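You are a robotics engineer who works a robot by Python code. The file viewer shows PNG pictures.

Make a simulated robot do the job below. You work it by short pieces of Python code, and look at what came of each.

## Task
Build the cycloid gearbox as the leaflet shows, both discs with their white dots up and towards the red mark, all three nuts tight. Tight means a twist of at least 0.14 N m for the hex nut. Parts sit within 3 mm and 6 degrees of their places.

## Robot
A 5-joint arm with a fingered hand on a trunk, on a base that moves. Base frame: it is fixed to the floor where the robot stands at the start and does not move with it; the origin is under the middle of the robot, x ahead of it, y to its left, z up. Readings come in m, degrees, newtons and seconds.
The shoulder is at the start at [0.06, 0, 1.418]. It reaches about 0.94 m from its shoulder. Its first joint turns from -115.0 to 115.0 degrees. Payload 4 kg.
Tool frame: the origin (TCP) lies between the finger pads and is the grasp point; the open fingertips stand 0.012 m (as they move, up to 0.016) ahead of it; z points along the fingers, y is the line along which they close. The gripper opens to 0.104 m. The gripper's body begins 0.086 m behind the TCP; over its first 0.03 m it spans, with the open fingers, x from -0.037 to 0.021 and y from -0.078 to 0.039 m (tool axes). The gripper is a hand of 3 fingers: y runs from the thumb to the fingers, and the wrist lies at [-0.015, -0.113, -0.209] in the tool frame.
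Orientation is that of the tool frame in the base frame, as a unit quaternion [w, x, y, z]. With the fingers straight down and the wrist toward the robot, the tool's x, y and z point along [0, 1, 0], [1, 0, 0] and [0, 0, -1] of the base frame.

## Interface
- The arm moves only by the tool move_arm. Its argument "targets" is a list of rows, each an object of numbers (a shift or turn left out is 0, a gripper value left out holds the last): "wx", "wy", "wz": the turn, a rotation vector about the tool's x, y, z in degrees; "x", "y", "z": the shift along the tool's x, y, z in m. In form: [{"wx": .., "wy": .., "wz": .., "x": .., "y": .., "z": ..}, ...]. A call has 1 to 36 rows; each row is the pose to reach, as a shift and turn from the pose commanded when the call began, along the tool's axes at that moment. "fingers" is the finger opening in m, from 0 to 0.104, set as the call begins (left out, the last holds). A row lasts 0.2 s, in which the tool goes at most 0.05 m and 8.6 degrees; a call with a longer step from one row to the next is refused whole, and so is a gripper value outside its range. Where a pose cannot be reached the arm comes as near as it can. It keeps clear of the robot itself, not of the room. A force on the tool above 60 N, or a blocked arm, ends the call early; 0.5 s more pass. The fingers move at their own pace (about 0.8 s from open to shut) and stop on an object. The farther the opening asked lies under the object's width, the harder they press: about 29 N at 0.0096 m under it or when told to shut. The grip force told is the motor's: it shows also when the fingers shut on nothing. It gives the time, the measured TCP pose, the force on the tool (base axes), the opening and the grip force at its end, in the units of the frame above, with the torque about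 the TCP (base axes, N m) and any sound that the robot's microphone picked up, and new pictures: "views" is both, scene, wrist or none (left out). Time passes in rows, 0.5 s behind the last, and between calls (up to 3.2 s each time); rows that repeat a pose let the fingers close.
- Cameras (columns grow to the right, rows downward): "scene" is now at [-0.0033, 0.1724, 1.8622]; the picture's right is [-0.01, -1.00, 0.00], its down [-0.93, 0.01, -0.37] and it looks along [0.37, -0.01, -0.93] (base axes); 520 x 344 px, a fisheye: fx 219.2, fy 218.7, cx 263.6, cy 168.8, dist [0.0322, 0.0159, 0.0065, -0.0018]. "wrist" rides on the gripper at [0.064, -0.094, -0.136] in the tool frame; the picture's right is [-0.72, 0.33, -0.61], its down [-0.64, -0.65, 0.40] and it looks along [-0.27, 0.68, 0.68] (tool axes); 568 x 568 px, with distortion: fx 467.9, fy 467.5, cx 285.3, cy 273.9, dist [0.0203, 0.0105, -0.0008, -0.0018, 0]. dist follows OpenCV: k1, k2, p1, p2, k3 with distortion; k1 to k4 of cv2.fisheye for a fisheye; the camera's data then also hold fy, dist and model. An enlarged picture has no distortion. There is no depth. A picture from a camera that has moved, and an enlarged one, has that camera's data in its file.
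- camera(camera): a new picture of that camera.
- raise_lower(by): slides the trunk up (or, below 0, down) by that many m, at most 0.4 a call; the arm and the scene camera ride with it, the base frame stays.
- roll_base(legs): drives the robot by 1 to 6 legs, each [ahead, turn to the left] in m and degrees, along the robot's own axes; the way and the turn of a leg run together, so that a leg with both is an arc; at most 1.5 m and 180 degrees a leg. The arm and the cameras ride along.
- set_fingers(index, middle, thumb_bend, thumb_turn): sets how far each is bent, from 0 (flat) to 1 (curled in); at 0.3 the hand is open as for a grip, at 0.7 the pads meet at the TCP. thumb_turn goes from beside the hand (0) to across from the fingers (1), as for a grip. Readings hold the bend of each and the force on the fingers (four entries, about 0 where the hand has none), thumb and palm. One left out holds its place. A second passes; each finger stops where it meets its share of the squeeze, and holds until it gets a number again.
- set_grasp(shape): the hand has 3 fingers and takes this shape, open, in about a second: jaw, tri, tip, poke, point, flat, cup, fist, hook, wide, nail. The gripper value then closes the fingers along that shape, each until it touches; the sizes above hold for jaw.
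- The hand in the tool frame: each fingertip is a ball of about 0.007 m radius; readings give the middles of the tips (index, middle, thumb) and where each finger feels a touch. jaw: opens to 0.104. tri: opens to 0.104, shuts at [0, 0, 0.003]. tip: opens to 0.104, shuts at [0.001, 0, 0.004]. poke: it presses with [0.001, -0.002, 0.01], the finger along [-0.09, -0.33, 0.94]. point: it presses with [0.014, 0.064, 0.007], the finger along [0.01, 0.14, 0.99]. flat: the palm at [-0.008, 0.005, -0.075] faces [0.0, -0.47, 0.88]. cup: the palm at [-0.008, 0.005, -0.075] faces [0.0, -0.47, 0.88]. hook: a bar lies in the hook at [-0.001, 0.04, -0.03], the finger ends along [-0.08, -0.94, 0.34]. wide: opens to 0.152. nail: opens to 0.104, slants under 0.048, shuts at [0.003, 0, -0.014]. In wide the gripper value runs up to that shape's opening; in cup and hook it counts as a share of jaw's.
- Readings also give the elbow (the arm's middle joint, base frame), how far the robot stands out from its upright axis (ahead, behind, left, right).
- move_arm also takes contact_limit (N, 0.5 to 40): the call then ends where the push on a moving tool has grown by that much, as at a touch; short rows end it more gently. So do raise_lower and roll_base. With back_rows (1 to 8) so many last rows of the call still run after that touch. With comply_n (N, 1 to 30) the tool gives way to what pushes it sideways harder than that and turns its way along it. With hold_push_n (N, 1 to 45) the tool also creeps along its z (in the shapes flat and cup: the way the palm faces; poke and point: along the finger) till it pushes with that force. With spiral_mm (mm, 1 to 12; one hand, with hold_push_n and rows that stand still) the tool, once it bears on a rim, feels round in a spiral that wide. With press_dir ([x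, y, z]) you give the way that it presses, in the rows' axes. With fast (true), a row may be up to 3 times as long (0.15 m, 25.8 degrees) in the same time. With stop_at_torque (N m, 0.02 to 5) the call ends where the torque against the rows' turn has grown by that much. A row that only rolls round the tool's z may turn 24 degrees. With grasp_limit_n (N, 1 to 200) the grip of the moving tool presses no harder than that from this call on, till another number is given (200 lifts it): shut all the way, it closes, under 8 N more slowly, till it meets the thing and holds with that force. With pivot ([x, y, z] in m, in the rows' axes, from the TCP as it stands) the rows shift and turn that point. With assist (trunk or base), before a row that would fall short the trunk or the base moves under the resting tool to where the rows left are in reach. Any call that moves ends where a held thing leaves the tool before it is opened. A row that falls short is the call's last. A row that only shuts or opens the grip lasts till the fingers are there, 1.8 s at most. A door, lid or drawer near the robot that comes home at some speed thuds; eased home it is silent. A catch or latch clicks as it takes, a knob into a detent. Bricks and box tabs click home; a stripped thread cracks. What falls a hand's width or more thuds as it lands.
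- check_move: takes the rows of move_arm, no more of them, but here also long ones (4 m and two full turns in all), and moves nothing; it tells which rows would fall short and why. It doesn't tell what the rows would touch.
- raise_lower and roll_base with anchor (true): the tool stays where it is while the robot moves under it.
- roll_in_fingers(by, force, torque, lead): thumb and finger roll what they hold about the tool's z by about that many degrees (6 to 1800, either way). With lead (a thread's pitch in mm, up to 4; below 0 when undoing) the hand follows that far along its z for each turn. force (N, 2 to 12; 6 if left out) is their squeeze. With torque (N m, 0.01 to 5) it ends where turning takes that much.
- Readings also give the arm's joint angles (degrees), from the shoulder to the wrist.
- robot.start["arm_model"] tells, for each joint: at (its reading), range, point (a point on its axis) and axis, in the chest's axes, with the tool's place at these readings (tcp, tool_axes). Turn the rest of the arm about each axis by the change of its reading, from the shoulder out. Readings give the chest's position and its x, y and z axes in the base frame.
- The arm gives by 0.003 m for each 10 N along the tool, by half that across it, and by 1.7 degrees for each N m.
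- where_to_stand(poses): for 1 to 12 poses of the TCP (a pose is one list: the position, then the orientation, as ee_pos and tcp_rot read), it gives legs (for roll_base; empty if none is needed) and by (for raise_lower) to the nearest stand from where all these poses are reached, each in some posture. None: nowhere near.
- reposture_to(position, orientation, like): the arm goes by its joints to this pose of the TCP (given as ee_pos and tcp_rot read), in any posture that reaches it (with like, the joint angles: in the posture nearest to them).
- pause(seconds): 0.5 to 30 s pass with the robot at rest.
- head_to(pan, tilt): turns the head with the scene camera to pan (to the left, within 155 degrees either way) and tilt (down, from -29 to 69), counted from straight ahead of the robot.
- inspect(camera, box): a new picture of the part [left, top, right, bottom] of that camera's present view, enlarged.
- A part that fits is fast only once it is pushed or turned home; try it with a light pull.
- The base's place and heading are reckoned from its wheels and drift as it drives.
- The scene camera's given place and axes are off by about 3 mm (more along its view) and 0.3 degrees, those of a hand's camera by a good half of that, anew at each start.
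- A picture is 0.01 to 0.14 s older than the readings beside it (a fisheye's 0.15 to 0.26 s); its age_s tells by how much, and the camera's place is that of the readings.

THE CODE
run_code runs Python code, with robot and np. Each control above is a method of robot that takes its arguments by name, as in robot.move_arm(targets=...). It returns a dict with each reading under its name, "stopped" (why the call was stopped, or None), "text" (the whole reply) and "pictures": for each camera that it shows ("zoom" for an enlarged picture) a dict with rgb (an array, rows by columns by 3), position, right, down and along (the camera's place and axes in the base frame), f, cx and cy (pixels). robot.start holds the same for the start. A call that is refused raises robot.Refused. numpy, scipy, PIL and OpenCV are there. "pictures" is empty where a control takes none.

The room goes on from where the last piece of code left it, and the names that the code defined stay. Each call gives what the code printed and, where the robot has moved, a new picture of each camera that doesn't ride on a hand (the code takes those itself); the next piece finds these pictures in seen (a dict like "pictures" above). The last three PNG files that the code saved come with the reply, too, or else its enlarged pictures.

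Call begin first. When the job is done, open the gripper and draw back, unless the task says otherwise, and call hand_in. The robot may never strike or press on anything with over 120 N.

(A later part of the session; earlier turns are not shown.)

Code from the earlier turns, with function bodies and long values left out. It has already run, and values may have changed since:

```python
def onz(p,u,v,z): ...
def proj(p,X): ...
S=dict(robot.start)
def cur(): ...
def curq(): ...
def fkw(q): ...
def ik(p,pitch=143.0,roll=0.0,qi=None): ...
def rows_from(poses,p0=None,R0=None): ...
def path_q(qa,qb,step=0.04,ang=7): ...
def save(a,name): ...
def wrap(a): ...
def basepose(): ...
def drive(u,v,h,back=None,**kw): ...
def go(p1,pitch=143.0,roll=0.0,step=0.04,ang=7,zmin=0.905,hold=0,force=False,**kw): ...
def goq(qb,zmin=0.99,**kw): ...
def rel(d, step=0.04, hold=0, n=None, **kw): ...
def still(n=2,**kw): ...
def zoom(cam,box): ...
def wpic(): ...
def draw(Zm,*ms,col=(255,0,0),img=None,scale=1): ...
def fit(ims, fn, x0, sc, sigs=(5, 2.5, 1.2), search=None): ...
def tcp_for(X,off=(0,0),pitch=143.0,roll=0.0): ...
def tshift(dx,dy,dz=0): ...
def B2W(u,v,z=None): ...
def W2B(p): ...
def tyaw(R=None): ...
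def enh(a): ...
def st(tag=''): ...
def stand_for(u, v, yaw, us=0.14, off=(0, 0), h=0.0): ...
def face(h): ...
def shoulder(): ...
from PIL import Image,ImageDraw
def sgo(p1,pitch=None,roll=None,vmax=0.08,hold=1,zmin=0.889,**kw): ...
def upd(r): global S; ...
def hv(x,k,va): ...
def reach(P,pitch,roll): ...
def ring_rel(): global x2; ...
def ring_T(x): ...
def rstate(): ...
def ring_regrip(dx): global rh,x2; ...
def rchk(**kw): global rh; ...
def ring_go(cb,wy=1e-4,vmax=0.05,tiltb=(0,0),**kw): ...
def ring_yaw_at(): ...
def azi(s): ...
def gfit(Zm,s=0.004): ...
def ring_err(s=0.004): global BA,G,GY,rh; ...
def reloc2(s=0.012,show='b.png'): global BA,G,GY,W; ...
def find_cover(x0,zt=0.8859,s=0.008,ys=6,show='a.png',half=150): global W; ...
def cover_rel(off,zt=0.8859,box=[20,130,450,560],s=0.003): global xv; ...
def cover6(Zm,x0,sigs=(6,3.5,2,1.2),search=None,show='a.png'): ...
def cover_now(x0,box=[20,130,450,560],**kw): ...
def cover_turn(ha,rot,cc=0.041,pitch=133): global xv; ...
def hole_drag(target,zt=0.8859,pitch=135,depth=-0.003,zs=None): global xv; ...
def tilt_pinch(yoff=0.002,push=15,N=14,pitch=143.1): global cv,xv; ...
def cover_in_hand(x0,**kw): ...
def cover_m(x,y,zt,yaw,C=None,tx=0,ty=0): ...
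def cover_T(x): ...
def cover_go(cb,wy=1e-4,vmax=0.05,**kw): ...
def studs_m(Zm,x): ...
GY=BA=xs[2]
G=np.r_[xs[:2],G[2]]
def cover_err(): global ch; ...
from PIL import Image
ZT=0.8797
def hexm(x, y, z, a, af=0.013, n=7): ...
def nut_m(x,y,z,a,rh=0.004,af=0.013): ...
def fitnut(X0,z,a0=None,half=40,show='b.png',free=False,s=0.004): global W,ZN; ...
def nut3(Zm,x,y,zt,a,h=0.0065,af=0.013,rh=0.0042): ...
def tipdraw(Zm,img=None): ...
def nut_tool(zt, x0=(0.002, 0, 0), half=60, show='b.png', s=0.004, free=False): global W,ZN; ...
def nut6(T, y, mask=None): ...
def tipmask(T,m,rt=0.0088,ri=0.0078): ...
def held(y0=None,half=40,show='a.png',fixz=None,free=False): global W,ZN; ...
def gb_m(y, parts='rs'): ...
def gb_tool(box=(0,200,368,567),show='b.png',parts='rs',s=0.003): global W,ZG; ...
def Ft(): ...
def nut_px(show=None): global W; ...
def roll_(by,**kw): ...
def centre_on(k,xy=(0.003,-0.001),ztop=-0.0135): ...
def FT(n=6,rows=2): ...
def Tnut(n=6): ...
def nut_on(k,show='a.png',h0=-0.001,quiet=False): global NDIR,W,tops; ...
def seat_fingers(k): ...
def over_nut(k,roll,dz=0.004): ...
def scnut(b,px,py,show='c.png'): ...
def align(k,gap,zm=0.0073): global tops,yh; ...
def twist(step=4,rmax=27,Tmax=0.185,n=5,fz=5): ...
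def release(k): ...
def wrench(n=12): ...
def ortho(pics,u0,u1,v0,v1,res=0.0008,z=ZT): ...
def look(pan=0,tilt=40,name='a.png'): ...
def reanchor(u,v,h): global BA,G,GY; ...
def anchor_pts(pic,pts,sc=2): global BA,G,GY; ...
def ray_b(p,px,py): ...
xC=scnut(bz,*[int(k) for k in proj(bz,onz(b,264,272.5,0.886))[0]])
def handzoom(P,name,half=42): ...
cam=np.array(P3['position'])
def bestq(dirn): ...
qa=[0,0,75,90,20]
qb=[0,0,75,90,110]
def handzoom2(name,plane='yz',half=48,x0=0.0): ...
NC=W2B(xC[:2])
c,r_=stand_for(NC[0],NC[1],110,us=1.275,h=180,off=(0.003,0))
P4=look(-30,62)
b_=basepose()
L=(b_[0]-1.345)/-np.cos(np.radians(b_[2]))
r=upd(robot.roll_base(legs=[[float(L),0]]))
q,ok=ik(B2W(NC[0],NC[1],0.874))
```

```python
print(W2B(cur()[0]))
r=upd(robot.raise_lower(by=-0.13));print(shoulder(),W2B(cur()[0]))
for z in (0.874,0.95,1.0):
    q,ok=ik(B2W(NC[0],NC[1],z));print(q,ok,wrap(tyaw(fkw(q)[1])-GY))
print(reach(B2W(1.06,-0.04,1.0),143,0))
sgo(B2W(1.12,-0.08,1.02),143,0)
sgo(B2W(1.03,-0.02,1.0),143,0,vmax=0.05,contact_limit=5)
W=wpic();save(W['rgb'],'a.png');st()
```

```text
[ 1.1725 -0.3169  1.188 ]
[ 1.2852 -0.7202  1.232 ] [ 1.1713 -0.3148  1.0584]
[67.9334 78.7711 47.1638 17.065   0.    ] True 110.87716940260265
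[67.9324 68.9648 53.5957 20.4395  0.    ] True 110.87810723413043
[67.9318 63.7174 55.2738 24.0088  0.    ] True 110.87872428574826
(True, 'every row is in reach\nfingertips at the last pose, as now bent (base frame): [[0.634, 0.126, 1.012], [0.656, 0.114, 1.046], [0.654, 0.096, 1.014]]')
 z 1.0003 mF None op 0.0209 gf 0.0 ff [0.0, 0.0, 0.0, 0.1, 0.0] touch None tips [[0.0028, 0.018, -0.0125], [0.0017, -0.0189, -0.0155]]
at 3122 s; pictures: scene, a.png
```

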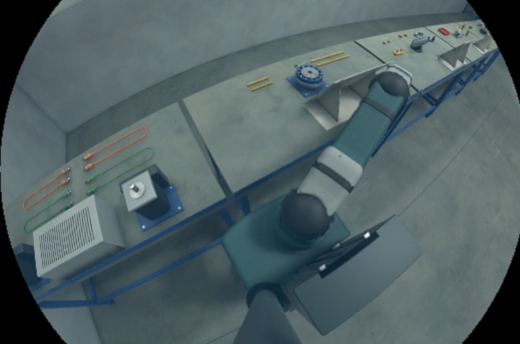

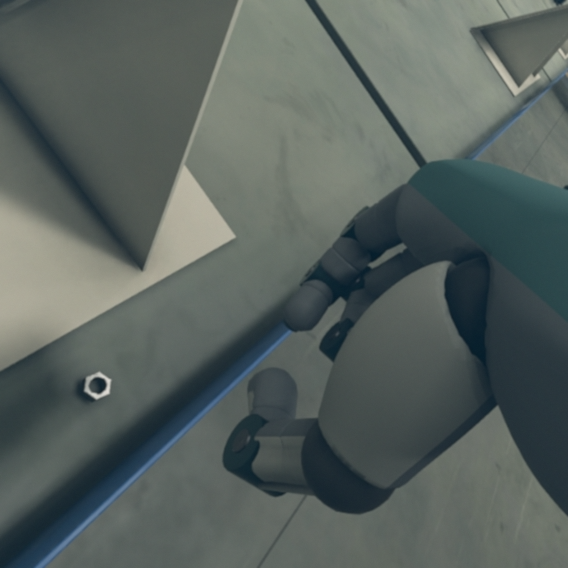

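```python
for nm,(px,py,z) in dict(nut=(98,385,0.886),ft=(236,238,0.883),ft2=(0,371,0.883),gus=(143,270,0.883),lip1=(286,326,0.93),lip2=(35,567,0.93),lip3=(470,158,0.93)).items(): print(nm,W2B(onz(W,px,py,z)).round(4))
x,t=fitnut(onz(W,98,385,ZT+0.0065),ZT+0.0065,half=25)
P=tcp_for(np.r_[x[:2],0.945],(0.0025,-0.0005));r=sgo(P,143,0,vmax=0.04,contact_limit=4);st()
W=wpic();save(W['rgb'],'a.png')
x,t=fitnut(x,ZT+0.0065,a0=x[2])
```

```text
nut [ 0.9986 -0.0261  0.886 ]
ft [0.9674 0.1225 0.883 ]
ft2 [ 0.9667 -0.0571  0.883 ]
gus [0.9559 0.039  0.883 ]
lip1 [1.0351 0.0664 0.93  ]
lip2 [ 1.0378 -0.0973  0.93  ]
lip3 [1.036  0.5153 0.93  ]
nut bench [ 0.9986 -0.0265] flat -12.3 rel.tool yaw -1.1 tool mm [ 33.724    3.4171 114.0875] score 0.207 []
 z 0.9443 mF None op 0.0209 gf 0.1 ff [0.0, 0.0, 0.0, 0.0, 0.0] touch None tips [[0.0028, 0.018, -0.0125], [0.0017, -0.0189, -0.0155]]
nut bench [ 0.9984 -0.0263] flat -13.0 rel.tool yaw -3.7 tool mm [ 2.0927  0.1245 58.1097] score 0.267 []
at 3126 s; pictures: scene, a.png, b.png
```

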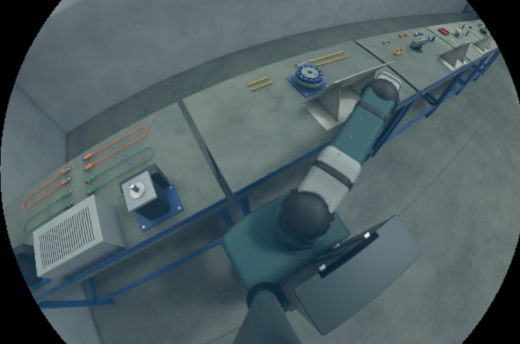

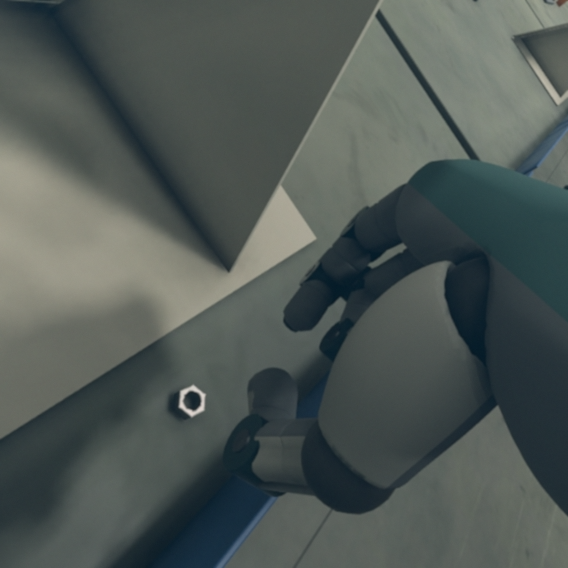

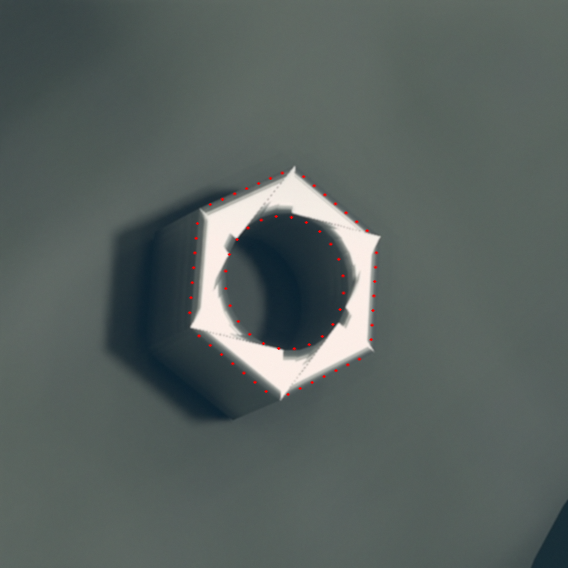

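```python
r=rel([0,0,0.886-cur()[0][2]],n=14,hold=2,contact_limit=3.2);st()
y=nut_tool(cur()[0][2]-ZT-0.0065,x0=(0.0025,0,-3),show='a.png');save(W['rgb'],'c.png')
if not r['stopped']:
    rel(tshift(y[0]-0.0025,y[1]+0.0002,-0.006),n=2,hold=1)
    r=rel([0,0,-0.011],n=7,contact_limit=3.2);still(2);st()
    y=nut_tool(-0.0135,x0=(0.0025,0,-3))
```

```text
z 0.8866 mF [0.41, -0.3, 0.0] op 0.0209 gf 0.0 ff [0.0, 0.0, 0.1, 0.1, 0.0] touch None tips [[0.0028, 0.018, -0.0125], [0.0017, -0.0189, -0.0155]]
nut in tool mm [ 1.0002 -1.5465] rel yaw -2.2 score 0.098
STOP stopped in row 7: the force on the tool changed by as much as was asked; the commanded pose now lies on the row's line, as far along as the tool got
 z 0.8738 mF [-0.44, -0.39, 1.34] op 0.0209 gf 0.0 ff [1.1, 0.0, 0.0, 0.1, 0.1] touch [[0.0061, 0.0138, -0.0067], None, None] tips [[0.0021, 0.0173, -0.0143], [0.0024, -0.019, -0.0152]]
nut in tool mm [1.5414 1.0206] rel yaw -3.8 score 0.111
at 3133 s; pictures: scene, a.png, c.png, b.png
```

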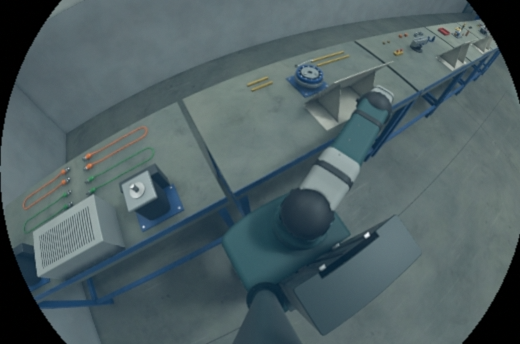

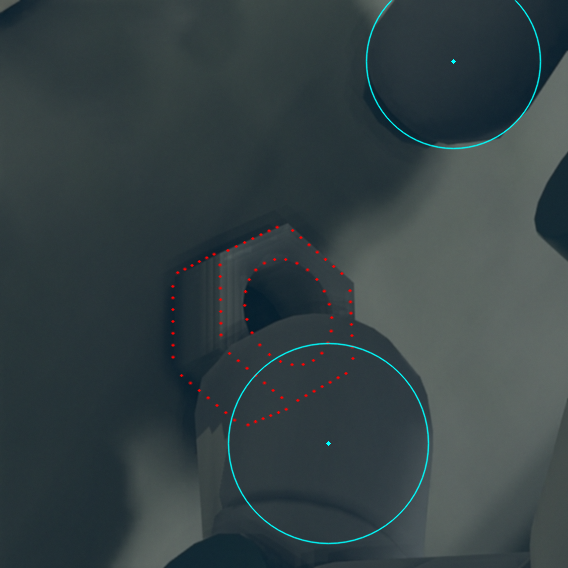

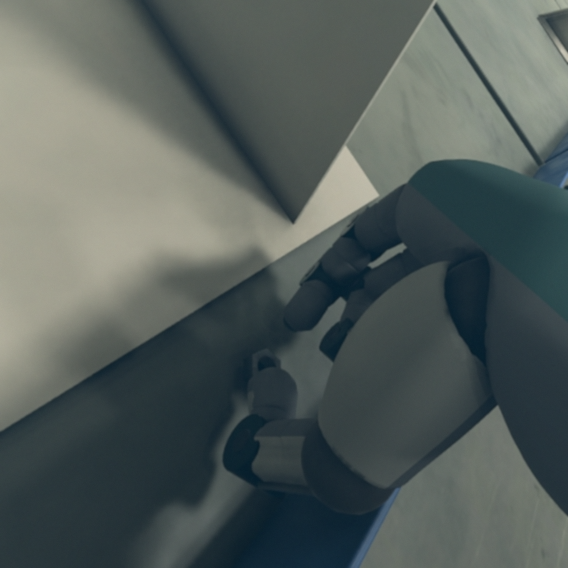

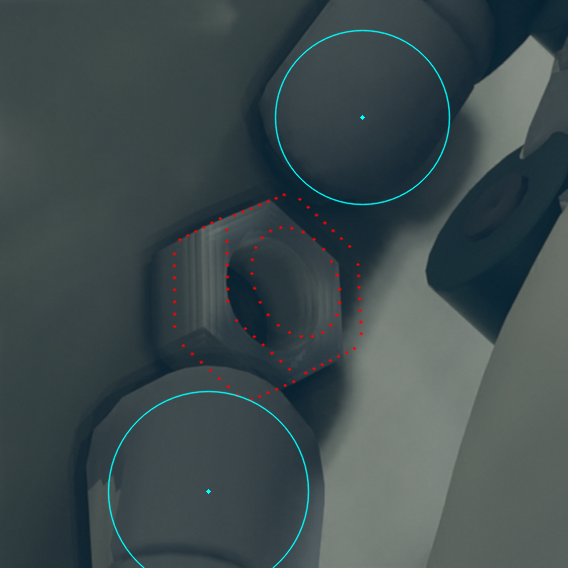

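```python
r=still(8,fingers=0.0,grasp_limit_n=5,hold_push_n=3);st();print(r['stopped'])
r=rel([0,0,0.024],n=4,hold=1);st()
r=rel([0,0,0.055],n=7,hold=1);st()
sgo(B2W(1.05,-0.05,1.0),143,0,vmax=0.06)
yh=held([0.0022,0.0003,0.0073,0,0,0]);save(W['rgb'],'c.png');st()
```

```text
z 0.873 mF [0.05, -0.34, 3.25] op 0.0093 gf 4.7 ff [5.5, 0.0, 0.0, 0.1, 4.3] touch [[0.0025, 0.0082, -0.01], None, [0.0018, -0.008, -0.0131]] tips [[0.0033, 0.0114, -0.0141], [0.0031, -0.0139, -0.0147]]
None
 z 0.8961 mF None op 0.0076 gf 5.0 ff [4.1, 0.0, 0.0, 0.0, 4.0] touch [[0.0015, 0.0049, -0.0109], None, [0.0008, -0.0085, -0.0116]] tips [[0.0027, 0.0096, -0.0132], [0.0025, -0.0142, -0.0151]]
 z 0.9496 mF None op 0.0075 gf 5.1 ff [4.2, 0.0, 0.1, 0.1, 4.0] touch [[0.002, 0.0057, -0.0103], None, [0.0018, -0.0078, -0.011]] tips [[0.0044, 0.0104, -0.0128], [0.0025, -0.0142, -0.0151]]
level fit: tool x,y mm 2.1620708214850533 -0.4555344055297215 yaw -1.0823302574004414 0.15596795465041166 | tilt fit 1.9638686415969502 -0.44088717733937793 [-2.4109  1.7924  2.7971] 0.20936184989390746
 z 1.001 mF None op 0.0077 gf 4.5 ff [5.1, 0.1, 0.0, 0.0, 5.1] touch [[0.0009, 0.0053, -0.0109], None, [0.0003, -0.0078, -0.0116]] tips [[0.0044, 0.0104, -0.0128], [0.0025, -0.0142, -0.0151]]
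at 3141 s; pictures: scene, a.png, c.png
```

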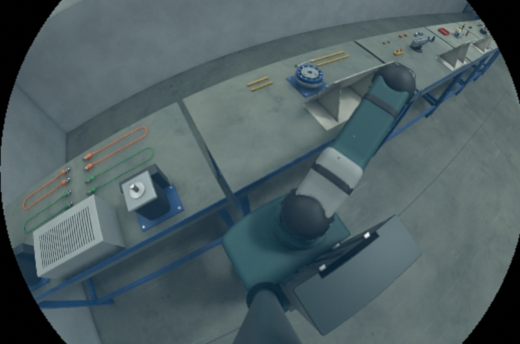

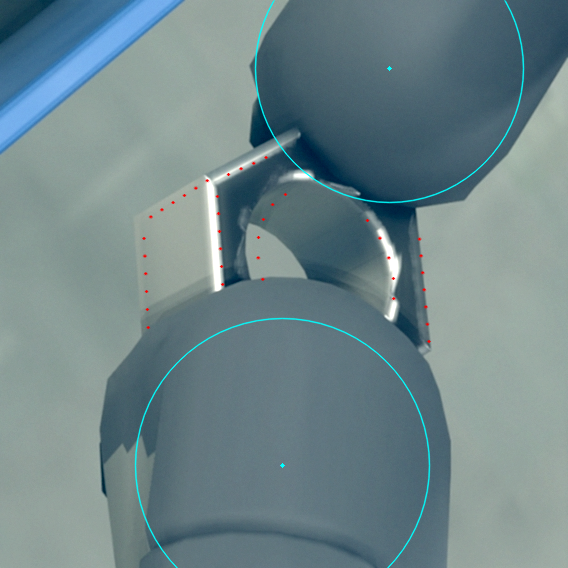

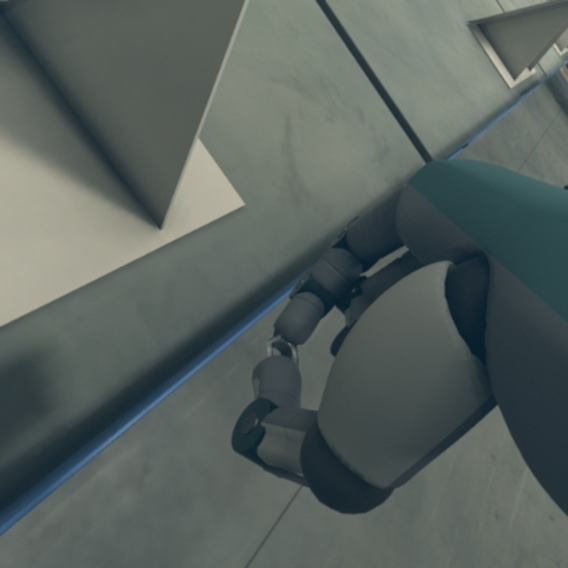

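```python
sgo(B2W(1.10,-0.27,1.0),143,0,vmax=0.06)
sgo(B2W(0.88,-0.47,1.0),143,0,vmax=0.06)
sgo(B2W(0.88,-0.47,0.90),143,0,vmax=0.05,contact_limit=4)
ims=[]
def snap():
    b=zoom('wrist',[245,315,315,385]);return enh(b['rgb'])
for i in range(3):
    yh=held([0.0022,0.0003,0.0073,0,0,0]);st();ims.append(snap())
    if i<2: upd(robot.pause(seconds=30))
save(np.hstack(ims),'b.png')
```

```text
level fit: tool x,y mm 2.3818689475243233 -0.240991773993812 yaw 0.616490833831274 0.17786585859352733 | tilt fit 2.3640187449196968 -0.3244253064876304 [-0.8043 -6.8352  3.0553] 0.23015853672792658
 z 0.9013 mF None op 0.0059 gf 5.2 ff [4.4, 0.1, 0.0, 0.0, 4.6] touch [[0.0, 0.0042, -0.008], None, [-0.0005, -0.0091, -0.0074]] tips [[0.0028, 0.0093, -0.0131], [0.0032, -0.0132, -0.0137]]
level fit: tool x,y mm 2.5250811420491215 -1.7220015437661556 yaw 0.45943219774985034 0.17129290626427693 | tilt fit 2.5472798795692073 -1.46229130052042 [  2.6205 -13.3027   7.8624] 0.237488015669838
 z 0.9013 mF [0.0, -0.01, 0.0] op 0.0059 gf 5.0 ff [4.4, 0.0, 0.0, 0.1, 5.0] touch [[-0.001, 0.0029, -0.0086], None, [0.0003, -0.0098, -0.0059]] tips [[0.0039, 0.0087, -0.0143], [0.0037, -0.0143, -0.0144]]
level fit: tool x,y mm 2.9938577627693954 -1.1109700387752188 yaw 1.1431534958590115 0.17839054130351775 | tilt fit 3.0779809634608712 -0.8454177734798799 [  3.9051 -18.374   10.5088] 0.25625064865629216
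 z 0.9013 mF [-0.01, -0.02, -0.08] op 0.0059 gf 5.1 ff [4.6, 0.1, 0.0, 0.0, 4.9] touch [[0.0, 0.0042, -0.0079], None, [0.0003, -0.0084, -0.0072]] tips [[0.0042, 0.0095, -0.0132], [0.0029, -0.0135, -0.0149]]
at 3220 s; pictures: scene, a.png, b.png
```

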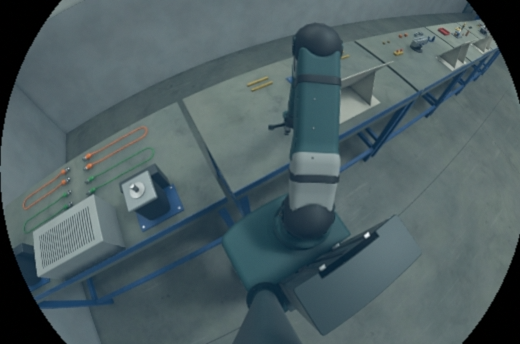

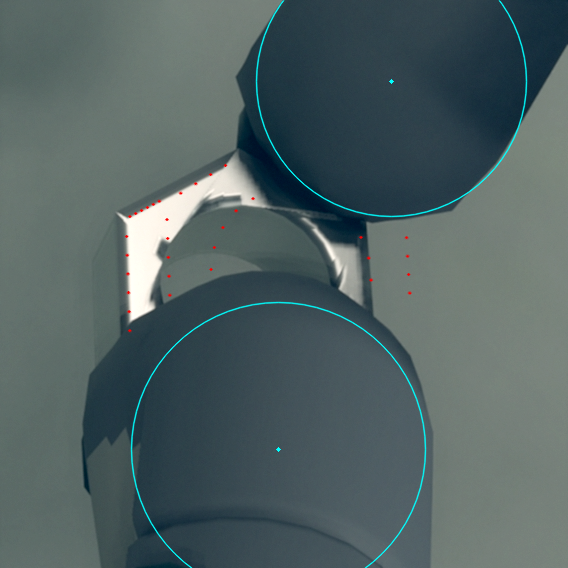

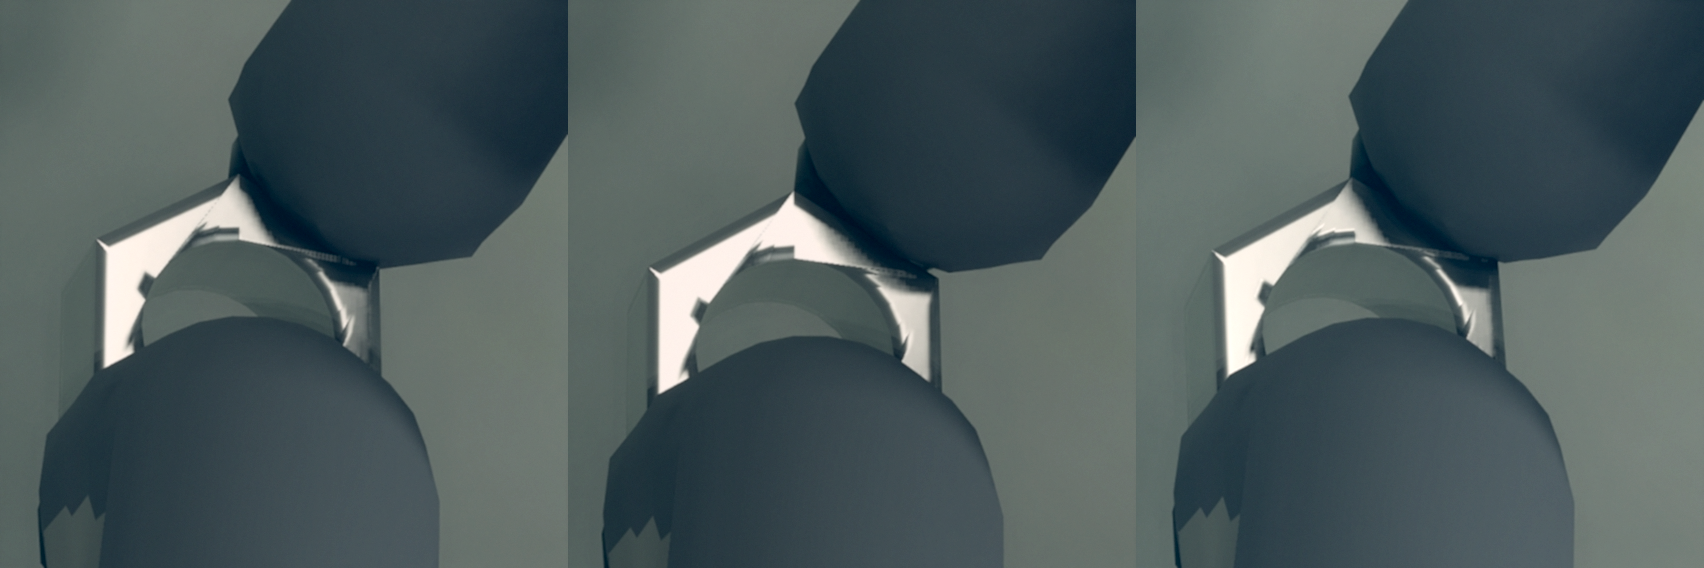

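```python
sgo(B2W(0.66,-0.53,0.897),143,0,vmax=0.06,contact_limit=4);st()
r=rel([0,0,-0.026],n=13,contact_limit=3.2);still(3);st()
still(5,fingers=0.025);st()
rel([0,0,0.03],n=4,hold=1)
p=cur()[0];x,t=fitnut(p,ZT+0.0065,s=0.006);save(W['rgb'],'a.png');NC2=W2B(x[:2])
```

```text
z 0.8969 mF None op 0.0059 gf 5.1 ff [4.6, 0.0, 0.0, 0.0, 4.7] touch [[0.0, 0.0041, -0.0075], None, [0.0003, -0.0091, -0.0072]] tips [[0.0042, 0.0095, -0.0132], [0.0029, -0.0135, -0.0149]]
STOP stopped in row 12: the force on the tool changed by as much as was asked; the commanded pose now lies on the row's line, as far along as the tool got
 z 0.8784 mF [0.68, -0.17, 1.13] op 0.0063 gf 5.0 ff [4.5, 0.1, 0.0, 0.1, 5.3] touch [[0.0024, 0.004, -0.0082], None, [0.0007, -0.0093, -0.0077]] tips [[0.0042, 0.0095, -0.0132], [0.0031, -0.0134, -0.0149]]
 z 0.8781 mF [0.0, -0.07, 0.27] op 0.0248 gf 0.1 ff [0.1, 0.1, 0.0, 0.1, 0.0] touch None tips [[0.0017, 0.0194, -0.0134], [0.002, -0.0206, -0.0148]]
nut bench [ 0.6621 -0.5327] flat -21.8 rel.tool yaw -3.1 tool mm [ 3.0162 -2.8783 22.9923] score 0.23 []
at 3237 s; pictures: scene, b.png, a.png
```

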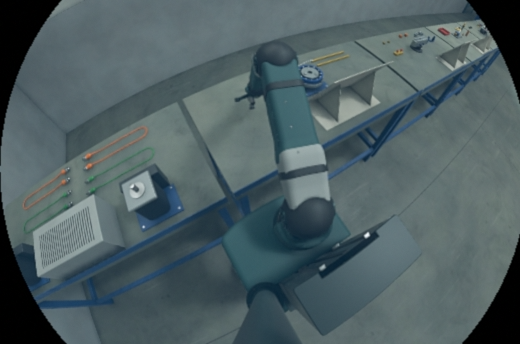

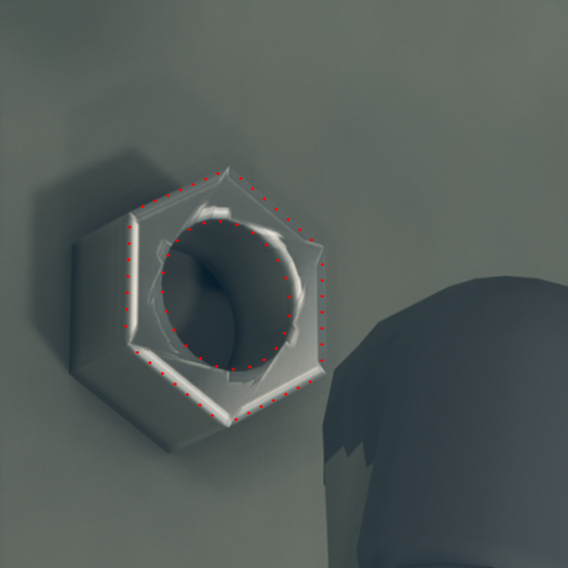

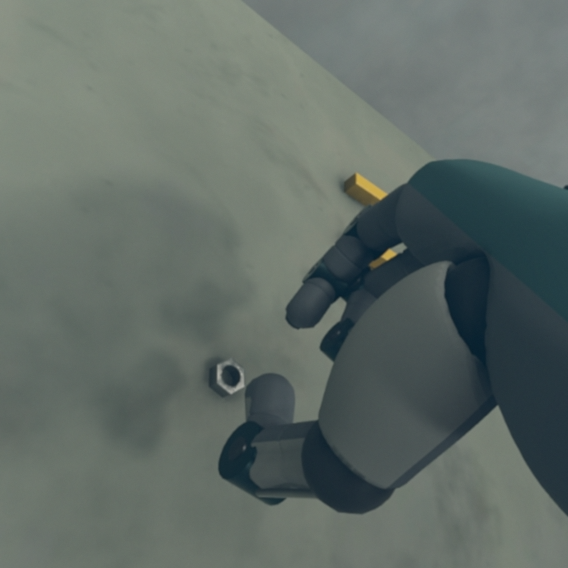

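```python
p=cur()[0];sgo(np.r_[p[:2],1.06],143,0)
r=upd(robot.raise_lower(by=0.13));print(shoulder())
pt,_=fkw(np.array([curq()[0],10,140,-7,0.]));print(W2B(pt));go(pt,zmin=1.0)
r=upd(robot.roll_base(legs=[[-0.45,0]]));print(basepose(),r['stopped'])
goq([0,10,140,-7,0])
face(90)
r=upd(robot.roll_base(legs=[[1.5,0]]));print(basepose(),r['stopped'])
P1=look(35,40)
```

```text
[ 1.2843 -0.7214  1.3604]
[ 0.882  -0.6033  1.1904]
[  1.7919  -0.7358 178.8882] None
[ 1.7543  0.7611 90.8882] None
at 3262 s; pictures: scene, a.png
```

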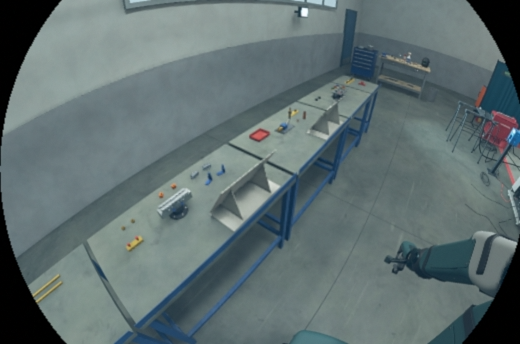

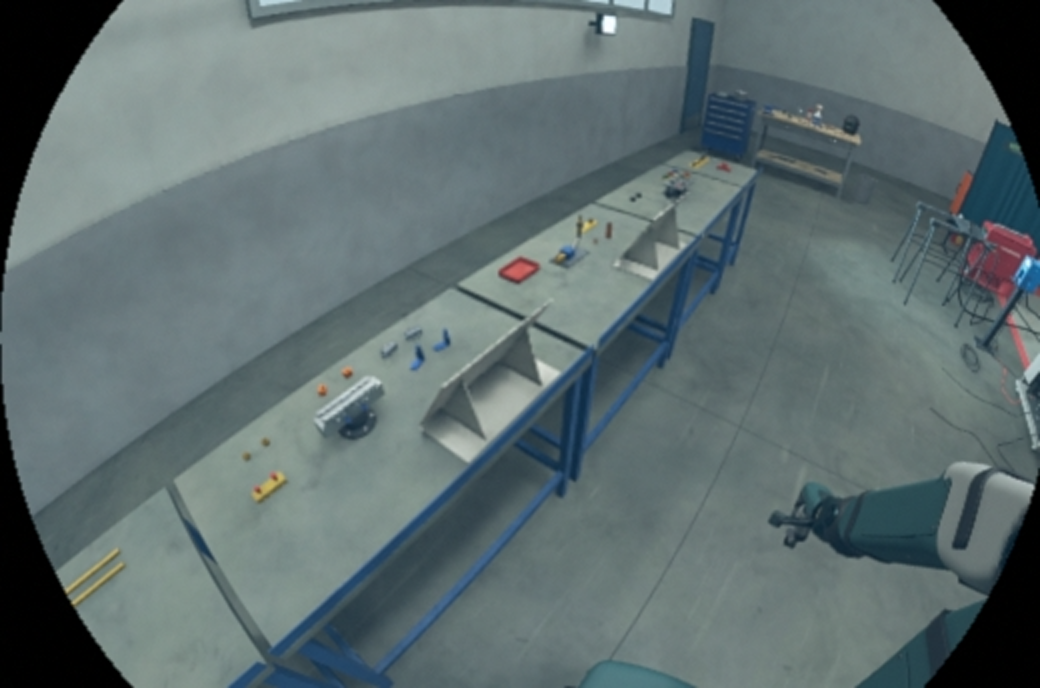

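```python
for nm,(px,py,z) in dict(l1=(272,650,0.93),l2=(590,349,0.93),l3=(757,170,0.93),f1=(172,483,0.88),f4=(686,151,0.88)).items(): print(nm,W2B(onz(P1,px/2,py/2,z)).round(3))
anchor_pts(P1,[((272,650),(1.04,0.53,0.93)),((590,349),(1.04,1.74,0.93)),((757,170),(1.04,4.40,0.93)),((172,483),(0.392,0.52,0.88))])
drive(1.75,2.2,90,back=False)
drive(1.72,3.65,90,back=False)
P1=look(40,42)
```

```text
l1 [1.054 0.548 0.93 ]
l2 [1.089 1.716 0.93 ]
l3 [1.152 4.317 0.93 ]
f1 [0.409 0.552 0.88 ]
f4 [0.505 4.499 0.88 ]
res mm [[0.0, 36.0], [3.0, -5.0], [-6.0, -63.0], [3.0, 32.0]] base [ 1.7341  0.7983 92.4708]
legs [[0.0, -3.122], [1.402, 0.0], [0.0, 0.651]]
base [ 1.7501  2.1952 89.5708] None
legs [[0.0, 1.616], [1.455, 0.0], [0.0, -1.187]]
base [ 1.7122  3.6403 90.0708] None
at 3279 s; pictures: scene, a.png
```

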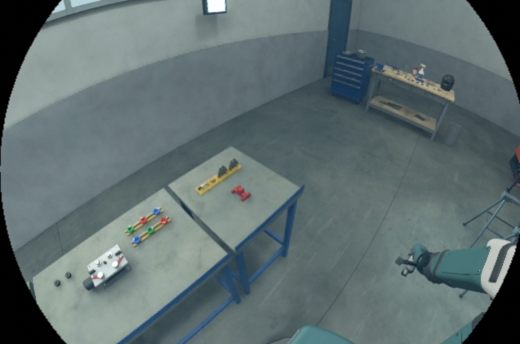

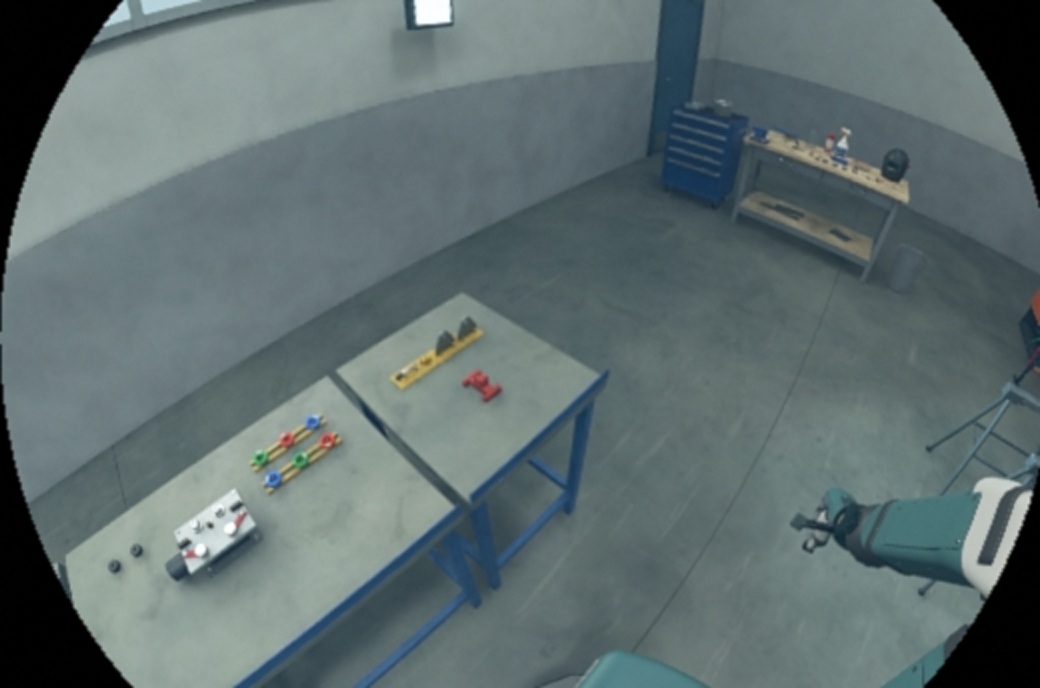

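```python
anchor_pts(P1,[((463,292),(0.392,4.43,0.88)),((608,371),(1.04,4.43,0.93)),((66,556),(0.392,2.82,0.88)),((326,377),(0.392,3.83,0.88))])
for nm,(px,py,z) in dict(stand=(922,594,0),stand2=(928,449,0),wall=(330,300,0)).items(): print(nm,W2B(onz(P1,px/2,py/2,z)).round(3))
drive(1.68,5.1,180,back=False)
drive(0.6,5.15,180,back=False)
drive(-0.38,5.1,-90,back=False)
P1=look(30,40)
```

```text
res mm [[-9.0, -5.0], [1.0, -21.0], [9.0, 24.0], [-1.0, 2.0]] base [ 1.6829  3.6191 92.1249]
stand [ 2.698  5.043 -0.   ]
stand2 [2.586 6.032 0.   ]
wall [-1.297  4.436  0.   ]
legs [[0.0, -2.011], [1.481, 0.0], [0.0, 89.886]]
base [  1.6972   5.0909 179.2249] None
legs [[0.0, -2.309], [1.099, 0.0], [0.0, 3.084]]
base [  0.5882   5.1535 178.9249] None
legs [[0.0, 4.24], [0.97, 0.0], [0.0, 86.835]]
base [ -0.3712   5.1011 -89.9751] None
at 3307 s; pictures: scene, a.png
```

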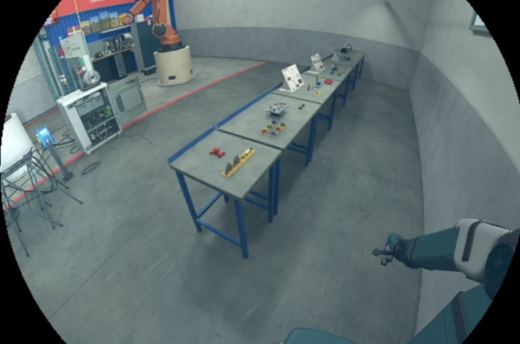

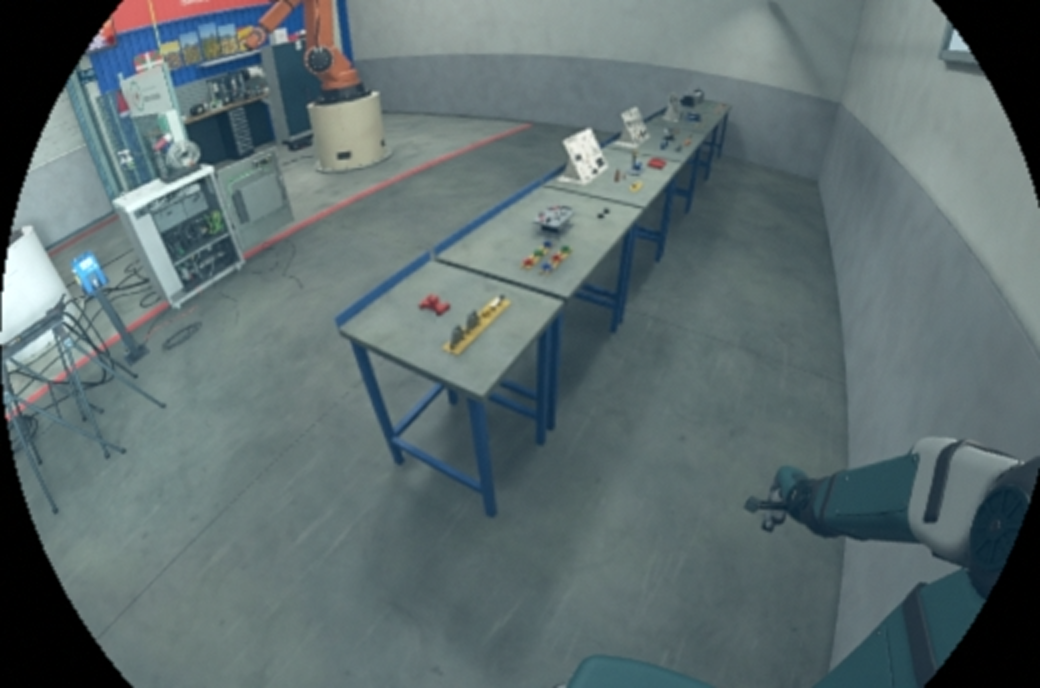

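```python
anchor_pts(P1,[((484,396),(0.392,4.43,0.88)),((336,320),(1.04,4.43,0.93)),((645,207),(0.392,2.82,0.88)),((684,162),(0.392,1.74,0.88)),((731,104),(0.392,-2.15,0.88))])
drive(-0.4,3.65,-90,back=False)
drive(-0.4,2.2,-90,back=False)
drive(-0.4,0.8,-90,back=False)
P1=look(55,48)
```

```text
res mm [[9.0, 81.0], [3.0, 84.0], [2.0, 52.0], [-9.0, 12.0], [-5.0, -229.0]] base [ -0.348    5.2328 -91.0399]
legs [[0.0, -0.841], [1.584, 0.0], [0.0, 1.88]]
Traceback (most recent call last):
  File "code350", line 2, in <module>
    drive(-0.4,3.65,-90,back=False)
    ~~~~~^^^^^^^^^^^^^^^^^^^^^^^^^^
  File "code21", line 16, in drive
    r=upd(robot.roll_base(legs=legs,**kw));print('base',basepose(),r['stopped']);return r
          ~~~~~~~~~~~~~~~^^^^^^^^^^^^^^^^
Refused: 1.5836352410642467 is not a number from -1.5 to 1.5
at 3307 s; pictures: none, as the robot has not moved
```

```python
for v in (3.85,2.45,1.05): drive(-0.4,v,-90,back=False)
P1=look(55,48)
```

```text
legs [[0.0, -1.112], [1.384, 0.0], [0.0, 2.152]]
base [ -0.3988   3.8463 -90.4399] None
legs [[0.0, 0.39], [1.396, 0.0]]
base [ -0.4049   2.4599 -90.9399] None
legs [[0.0, 1.138], [1.41, 0.0]]
base [ -0.4256   1.0303 -92.5399] None
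at 3331 s; pictures: scene, a.png
```

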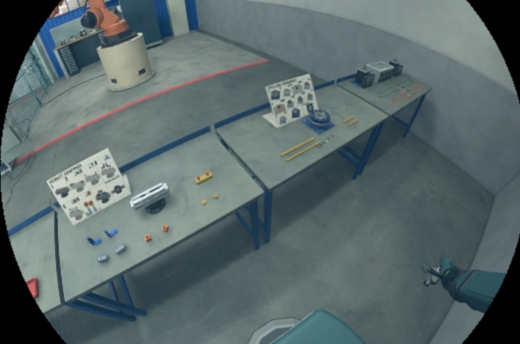

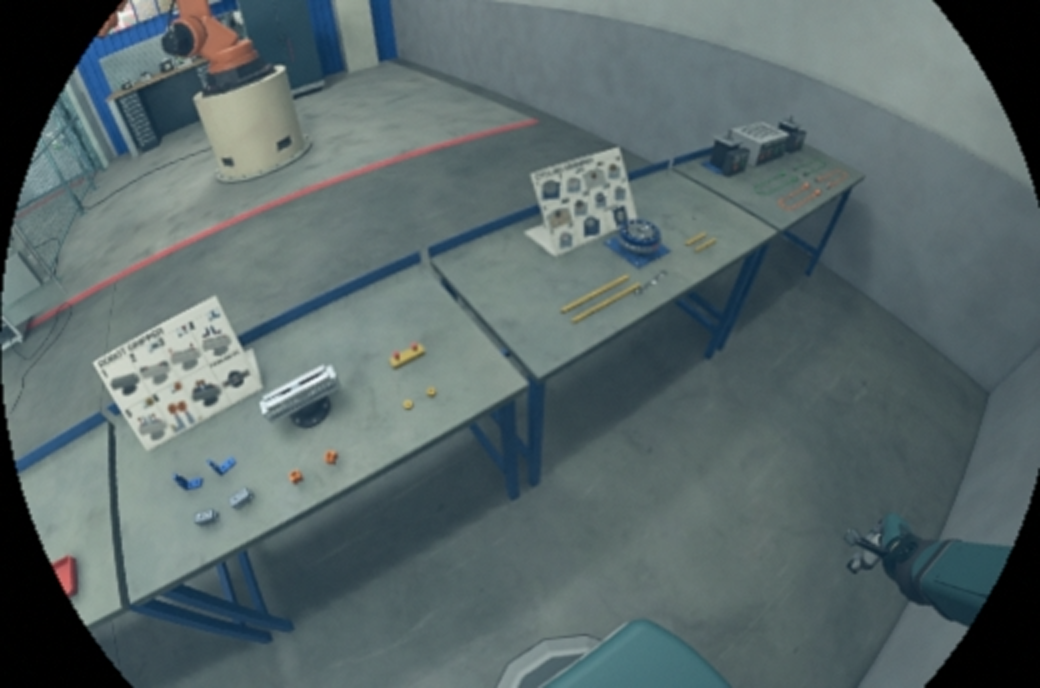

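```python
anchor_pts(P1,[((535,378),(0.393,0.503,0.88)),((776,230),(0.39,-0.80,0.88)),((640,230),(0.6476,-0.1383,0.959)),((553,254),(0.775,0.15,0.883))])
drive(-0.1,0.15,-80,back=False)
P1=look(70,62)
x_,y_=proj(P1,G+[0,0,0.02])[0];Zm=zoom('scene',[x_-40,y_-40,x_+40,y_+40]);save(draw(Zm,gb_m(np.r_[G,GY,0,0])),'b.png')
```

```text
res mm [[-8.0, 17.0], [2.0, -6.0], [-4.0, -5.0], [10.0, -7.0]] base [ -0.4104   0.9418 -90.8456]
legs [[0.0, 22.252], [0.85, 0.0], [0.0, -11.407]]
base [ -0.1154   0.1634 -81.5456] None
at 3339 s; pictures: scene, a.png, b.png
```

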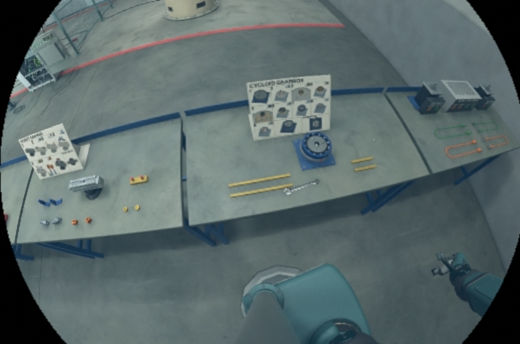

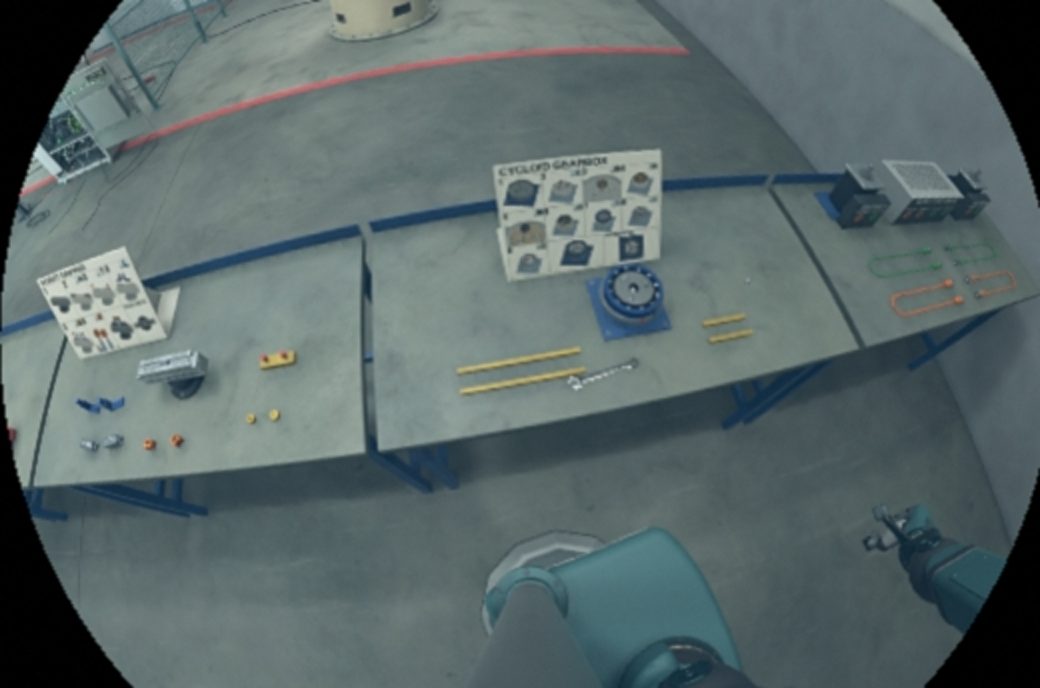

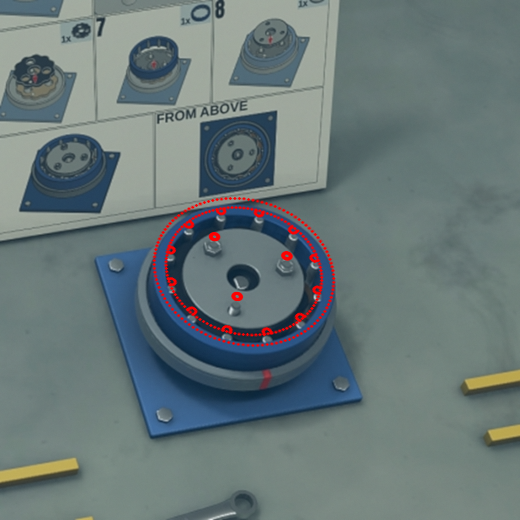

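```python
g=np.arange(-0.014,0.0141,0.002)
y,sc=fit(Zm,lambda y:gb_m(np.r_[y[0],y[1],G[2],y[2],0,0]),[G[0],G[1],GY],[0.001,0.001,0.5],sigs=(3,1.5),search=[g,g]);print(y-np.r_[G[:2],GY],sc)
G=np.r_[y[:2],G[2]];GY=BA=float(y[2]);print(basepose())
for nm,(px,py,z) in dict(fl=(378,450,0.88),fr=(858,347,0.88),nut=(748,281,0.886)).items(): print(nm,W2B(onz(P1,px/2,py/2,z)).round(3))
c,r_=stand_for(0.662,-0.52,-21.8,us=0.03,h=-70,off=(0.003,0));print(c,r_)
drive(c[0],c[1],-70,back=False)
upd(robot.head_to(pan=0,tilt=68))
goq([-70,10,140,-7,0]);print(W2B(cur()[0]))
sgo(B2W(0.585,-0.17,1.04),152)
reloc2(s=0.018);print(basepose(),shoulder(),curq())
```

```text
[-0.0076  0.0015  0.0601] 0.28078355220149626
[ -0.1079   0.1613 -81.5057]
fl [0.392 0.515 0.88 ]
fr [ 0.388 -0.79   0.88 ]
nut [ 0.657 -0.513  0.886]
[ 0.0095 -0.2302] 0.6734786475532254
legs [[0.0, 8.19], [0.409, 0.0], [0.0, 3.316]]
base [  0.0141  -0.2301 -69.7057] None
[ 0.4506 -0.2727  1.1922]
reloc [-7.5107  8.8399] 0.5999627670682219 0.24008513151814684
[  0.0189  -0.2336 -70.4057] [ 0.0371 -0.292   1.3597] [-80.4  49.  101.9   1.1   0.1]
at 3352 s; pictures: scene, b.png
```

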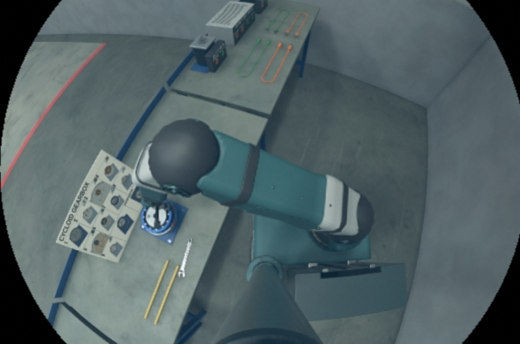

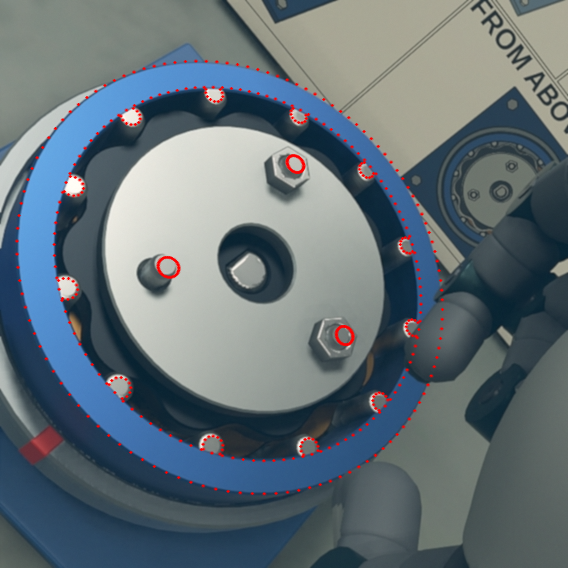

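```python
still(4,fingers=0.023)
sgo(B2W(0.66,-0.52,1.0),143,0,vmax=0.12)
sgo(B2W(0.66,-0.52,0.92),143,0)
x,t=fitnut(B2W(0.66,-0.52),ZT+0.0065,half=50,s=0.012,show='c.png')
sgo(tcp_for(np.r_[x[:2],0.886],(0.0025,-0.0005)),143,0,zmin=0.88,vmax=0.04)
y=nut_tool(cur()[0][2]-ZT-0.0065,x0=(0.0025,0,0),show='a.png')
rel(tshift(y[0]-0.0025,y[1]+0.0002,-0.008),n=2,hold=1)
r=rel([0,0,-0.009],n=6,contact_limit=3.2);still(2);st()
y=nut_tool(-0.0135)
```

```text
nut bench [ 0.6533 -0.5081] flat -21.4 rel.tool yaw 0.1 tool mm [  8.9819 -10.9678  33.0576] score 0.233 []
nut in tool mm [2.2571 0.1692] rel yaw -0.4 score 0.156
STOP stopped in row 6: the force on the tool changed by as much as was asked; the commanded pose now lies on the row's line, as far along as the tool got
 z 0.8725 mF [-0.07, -0.17, 0.95] op 0.0227 gf 0.0 ff [1.3, 0.1, 0.0, 0.0, 0.0] touch [[0.0059, 0.0158, -0.0058], None, None] tips [[0.0022, 0.0194, -0.0144], [0.0019, -0.0207, -0.0153]]
nut in tool mm [ 2.0693 -1.0171] rel yaw 0.7 score 0.186
at 3366 s; pictures: scene, c.png, a.png, b.png
```

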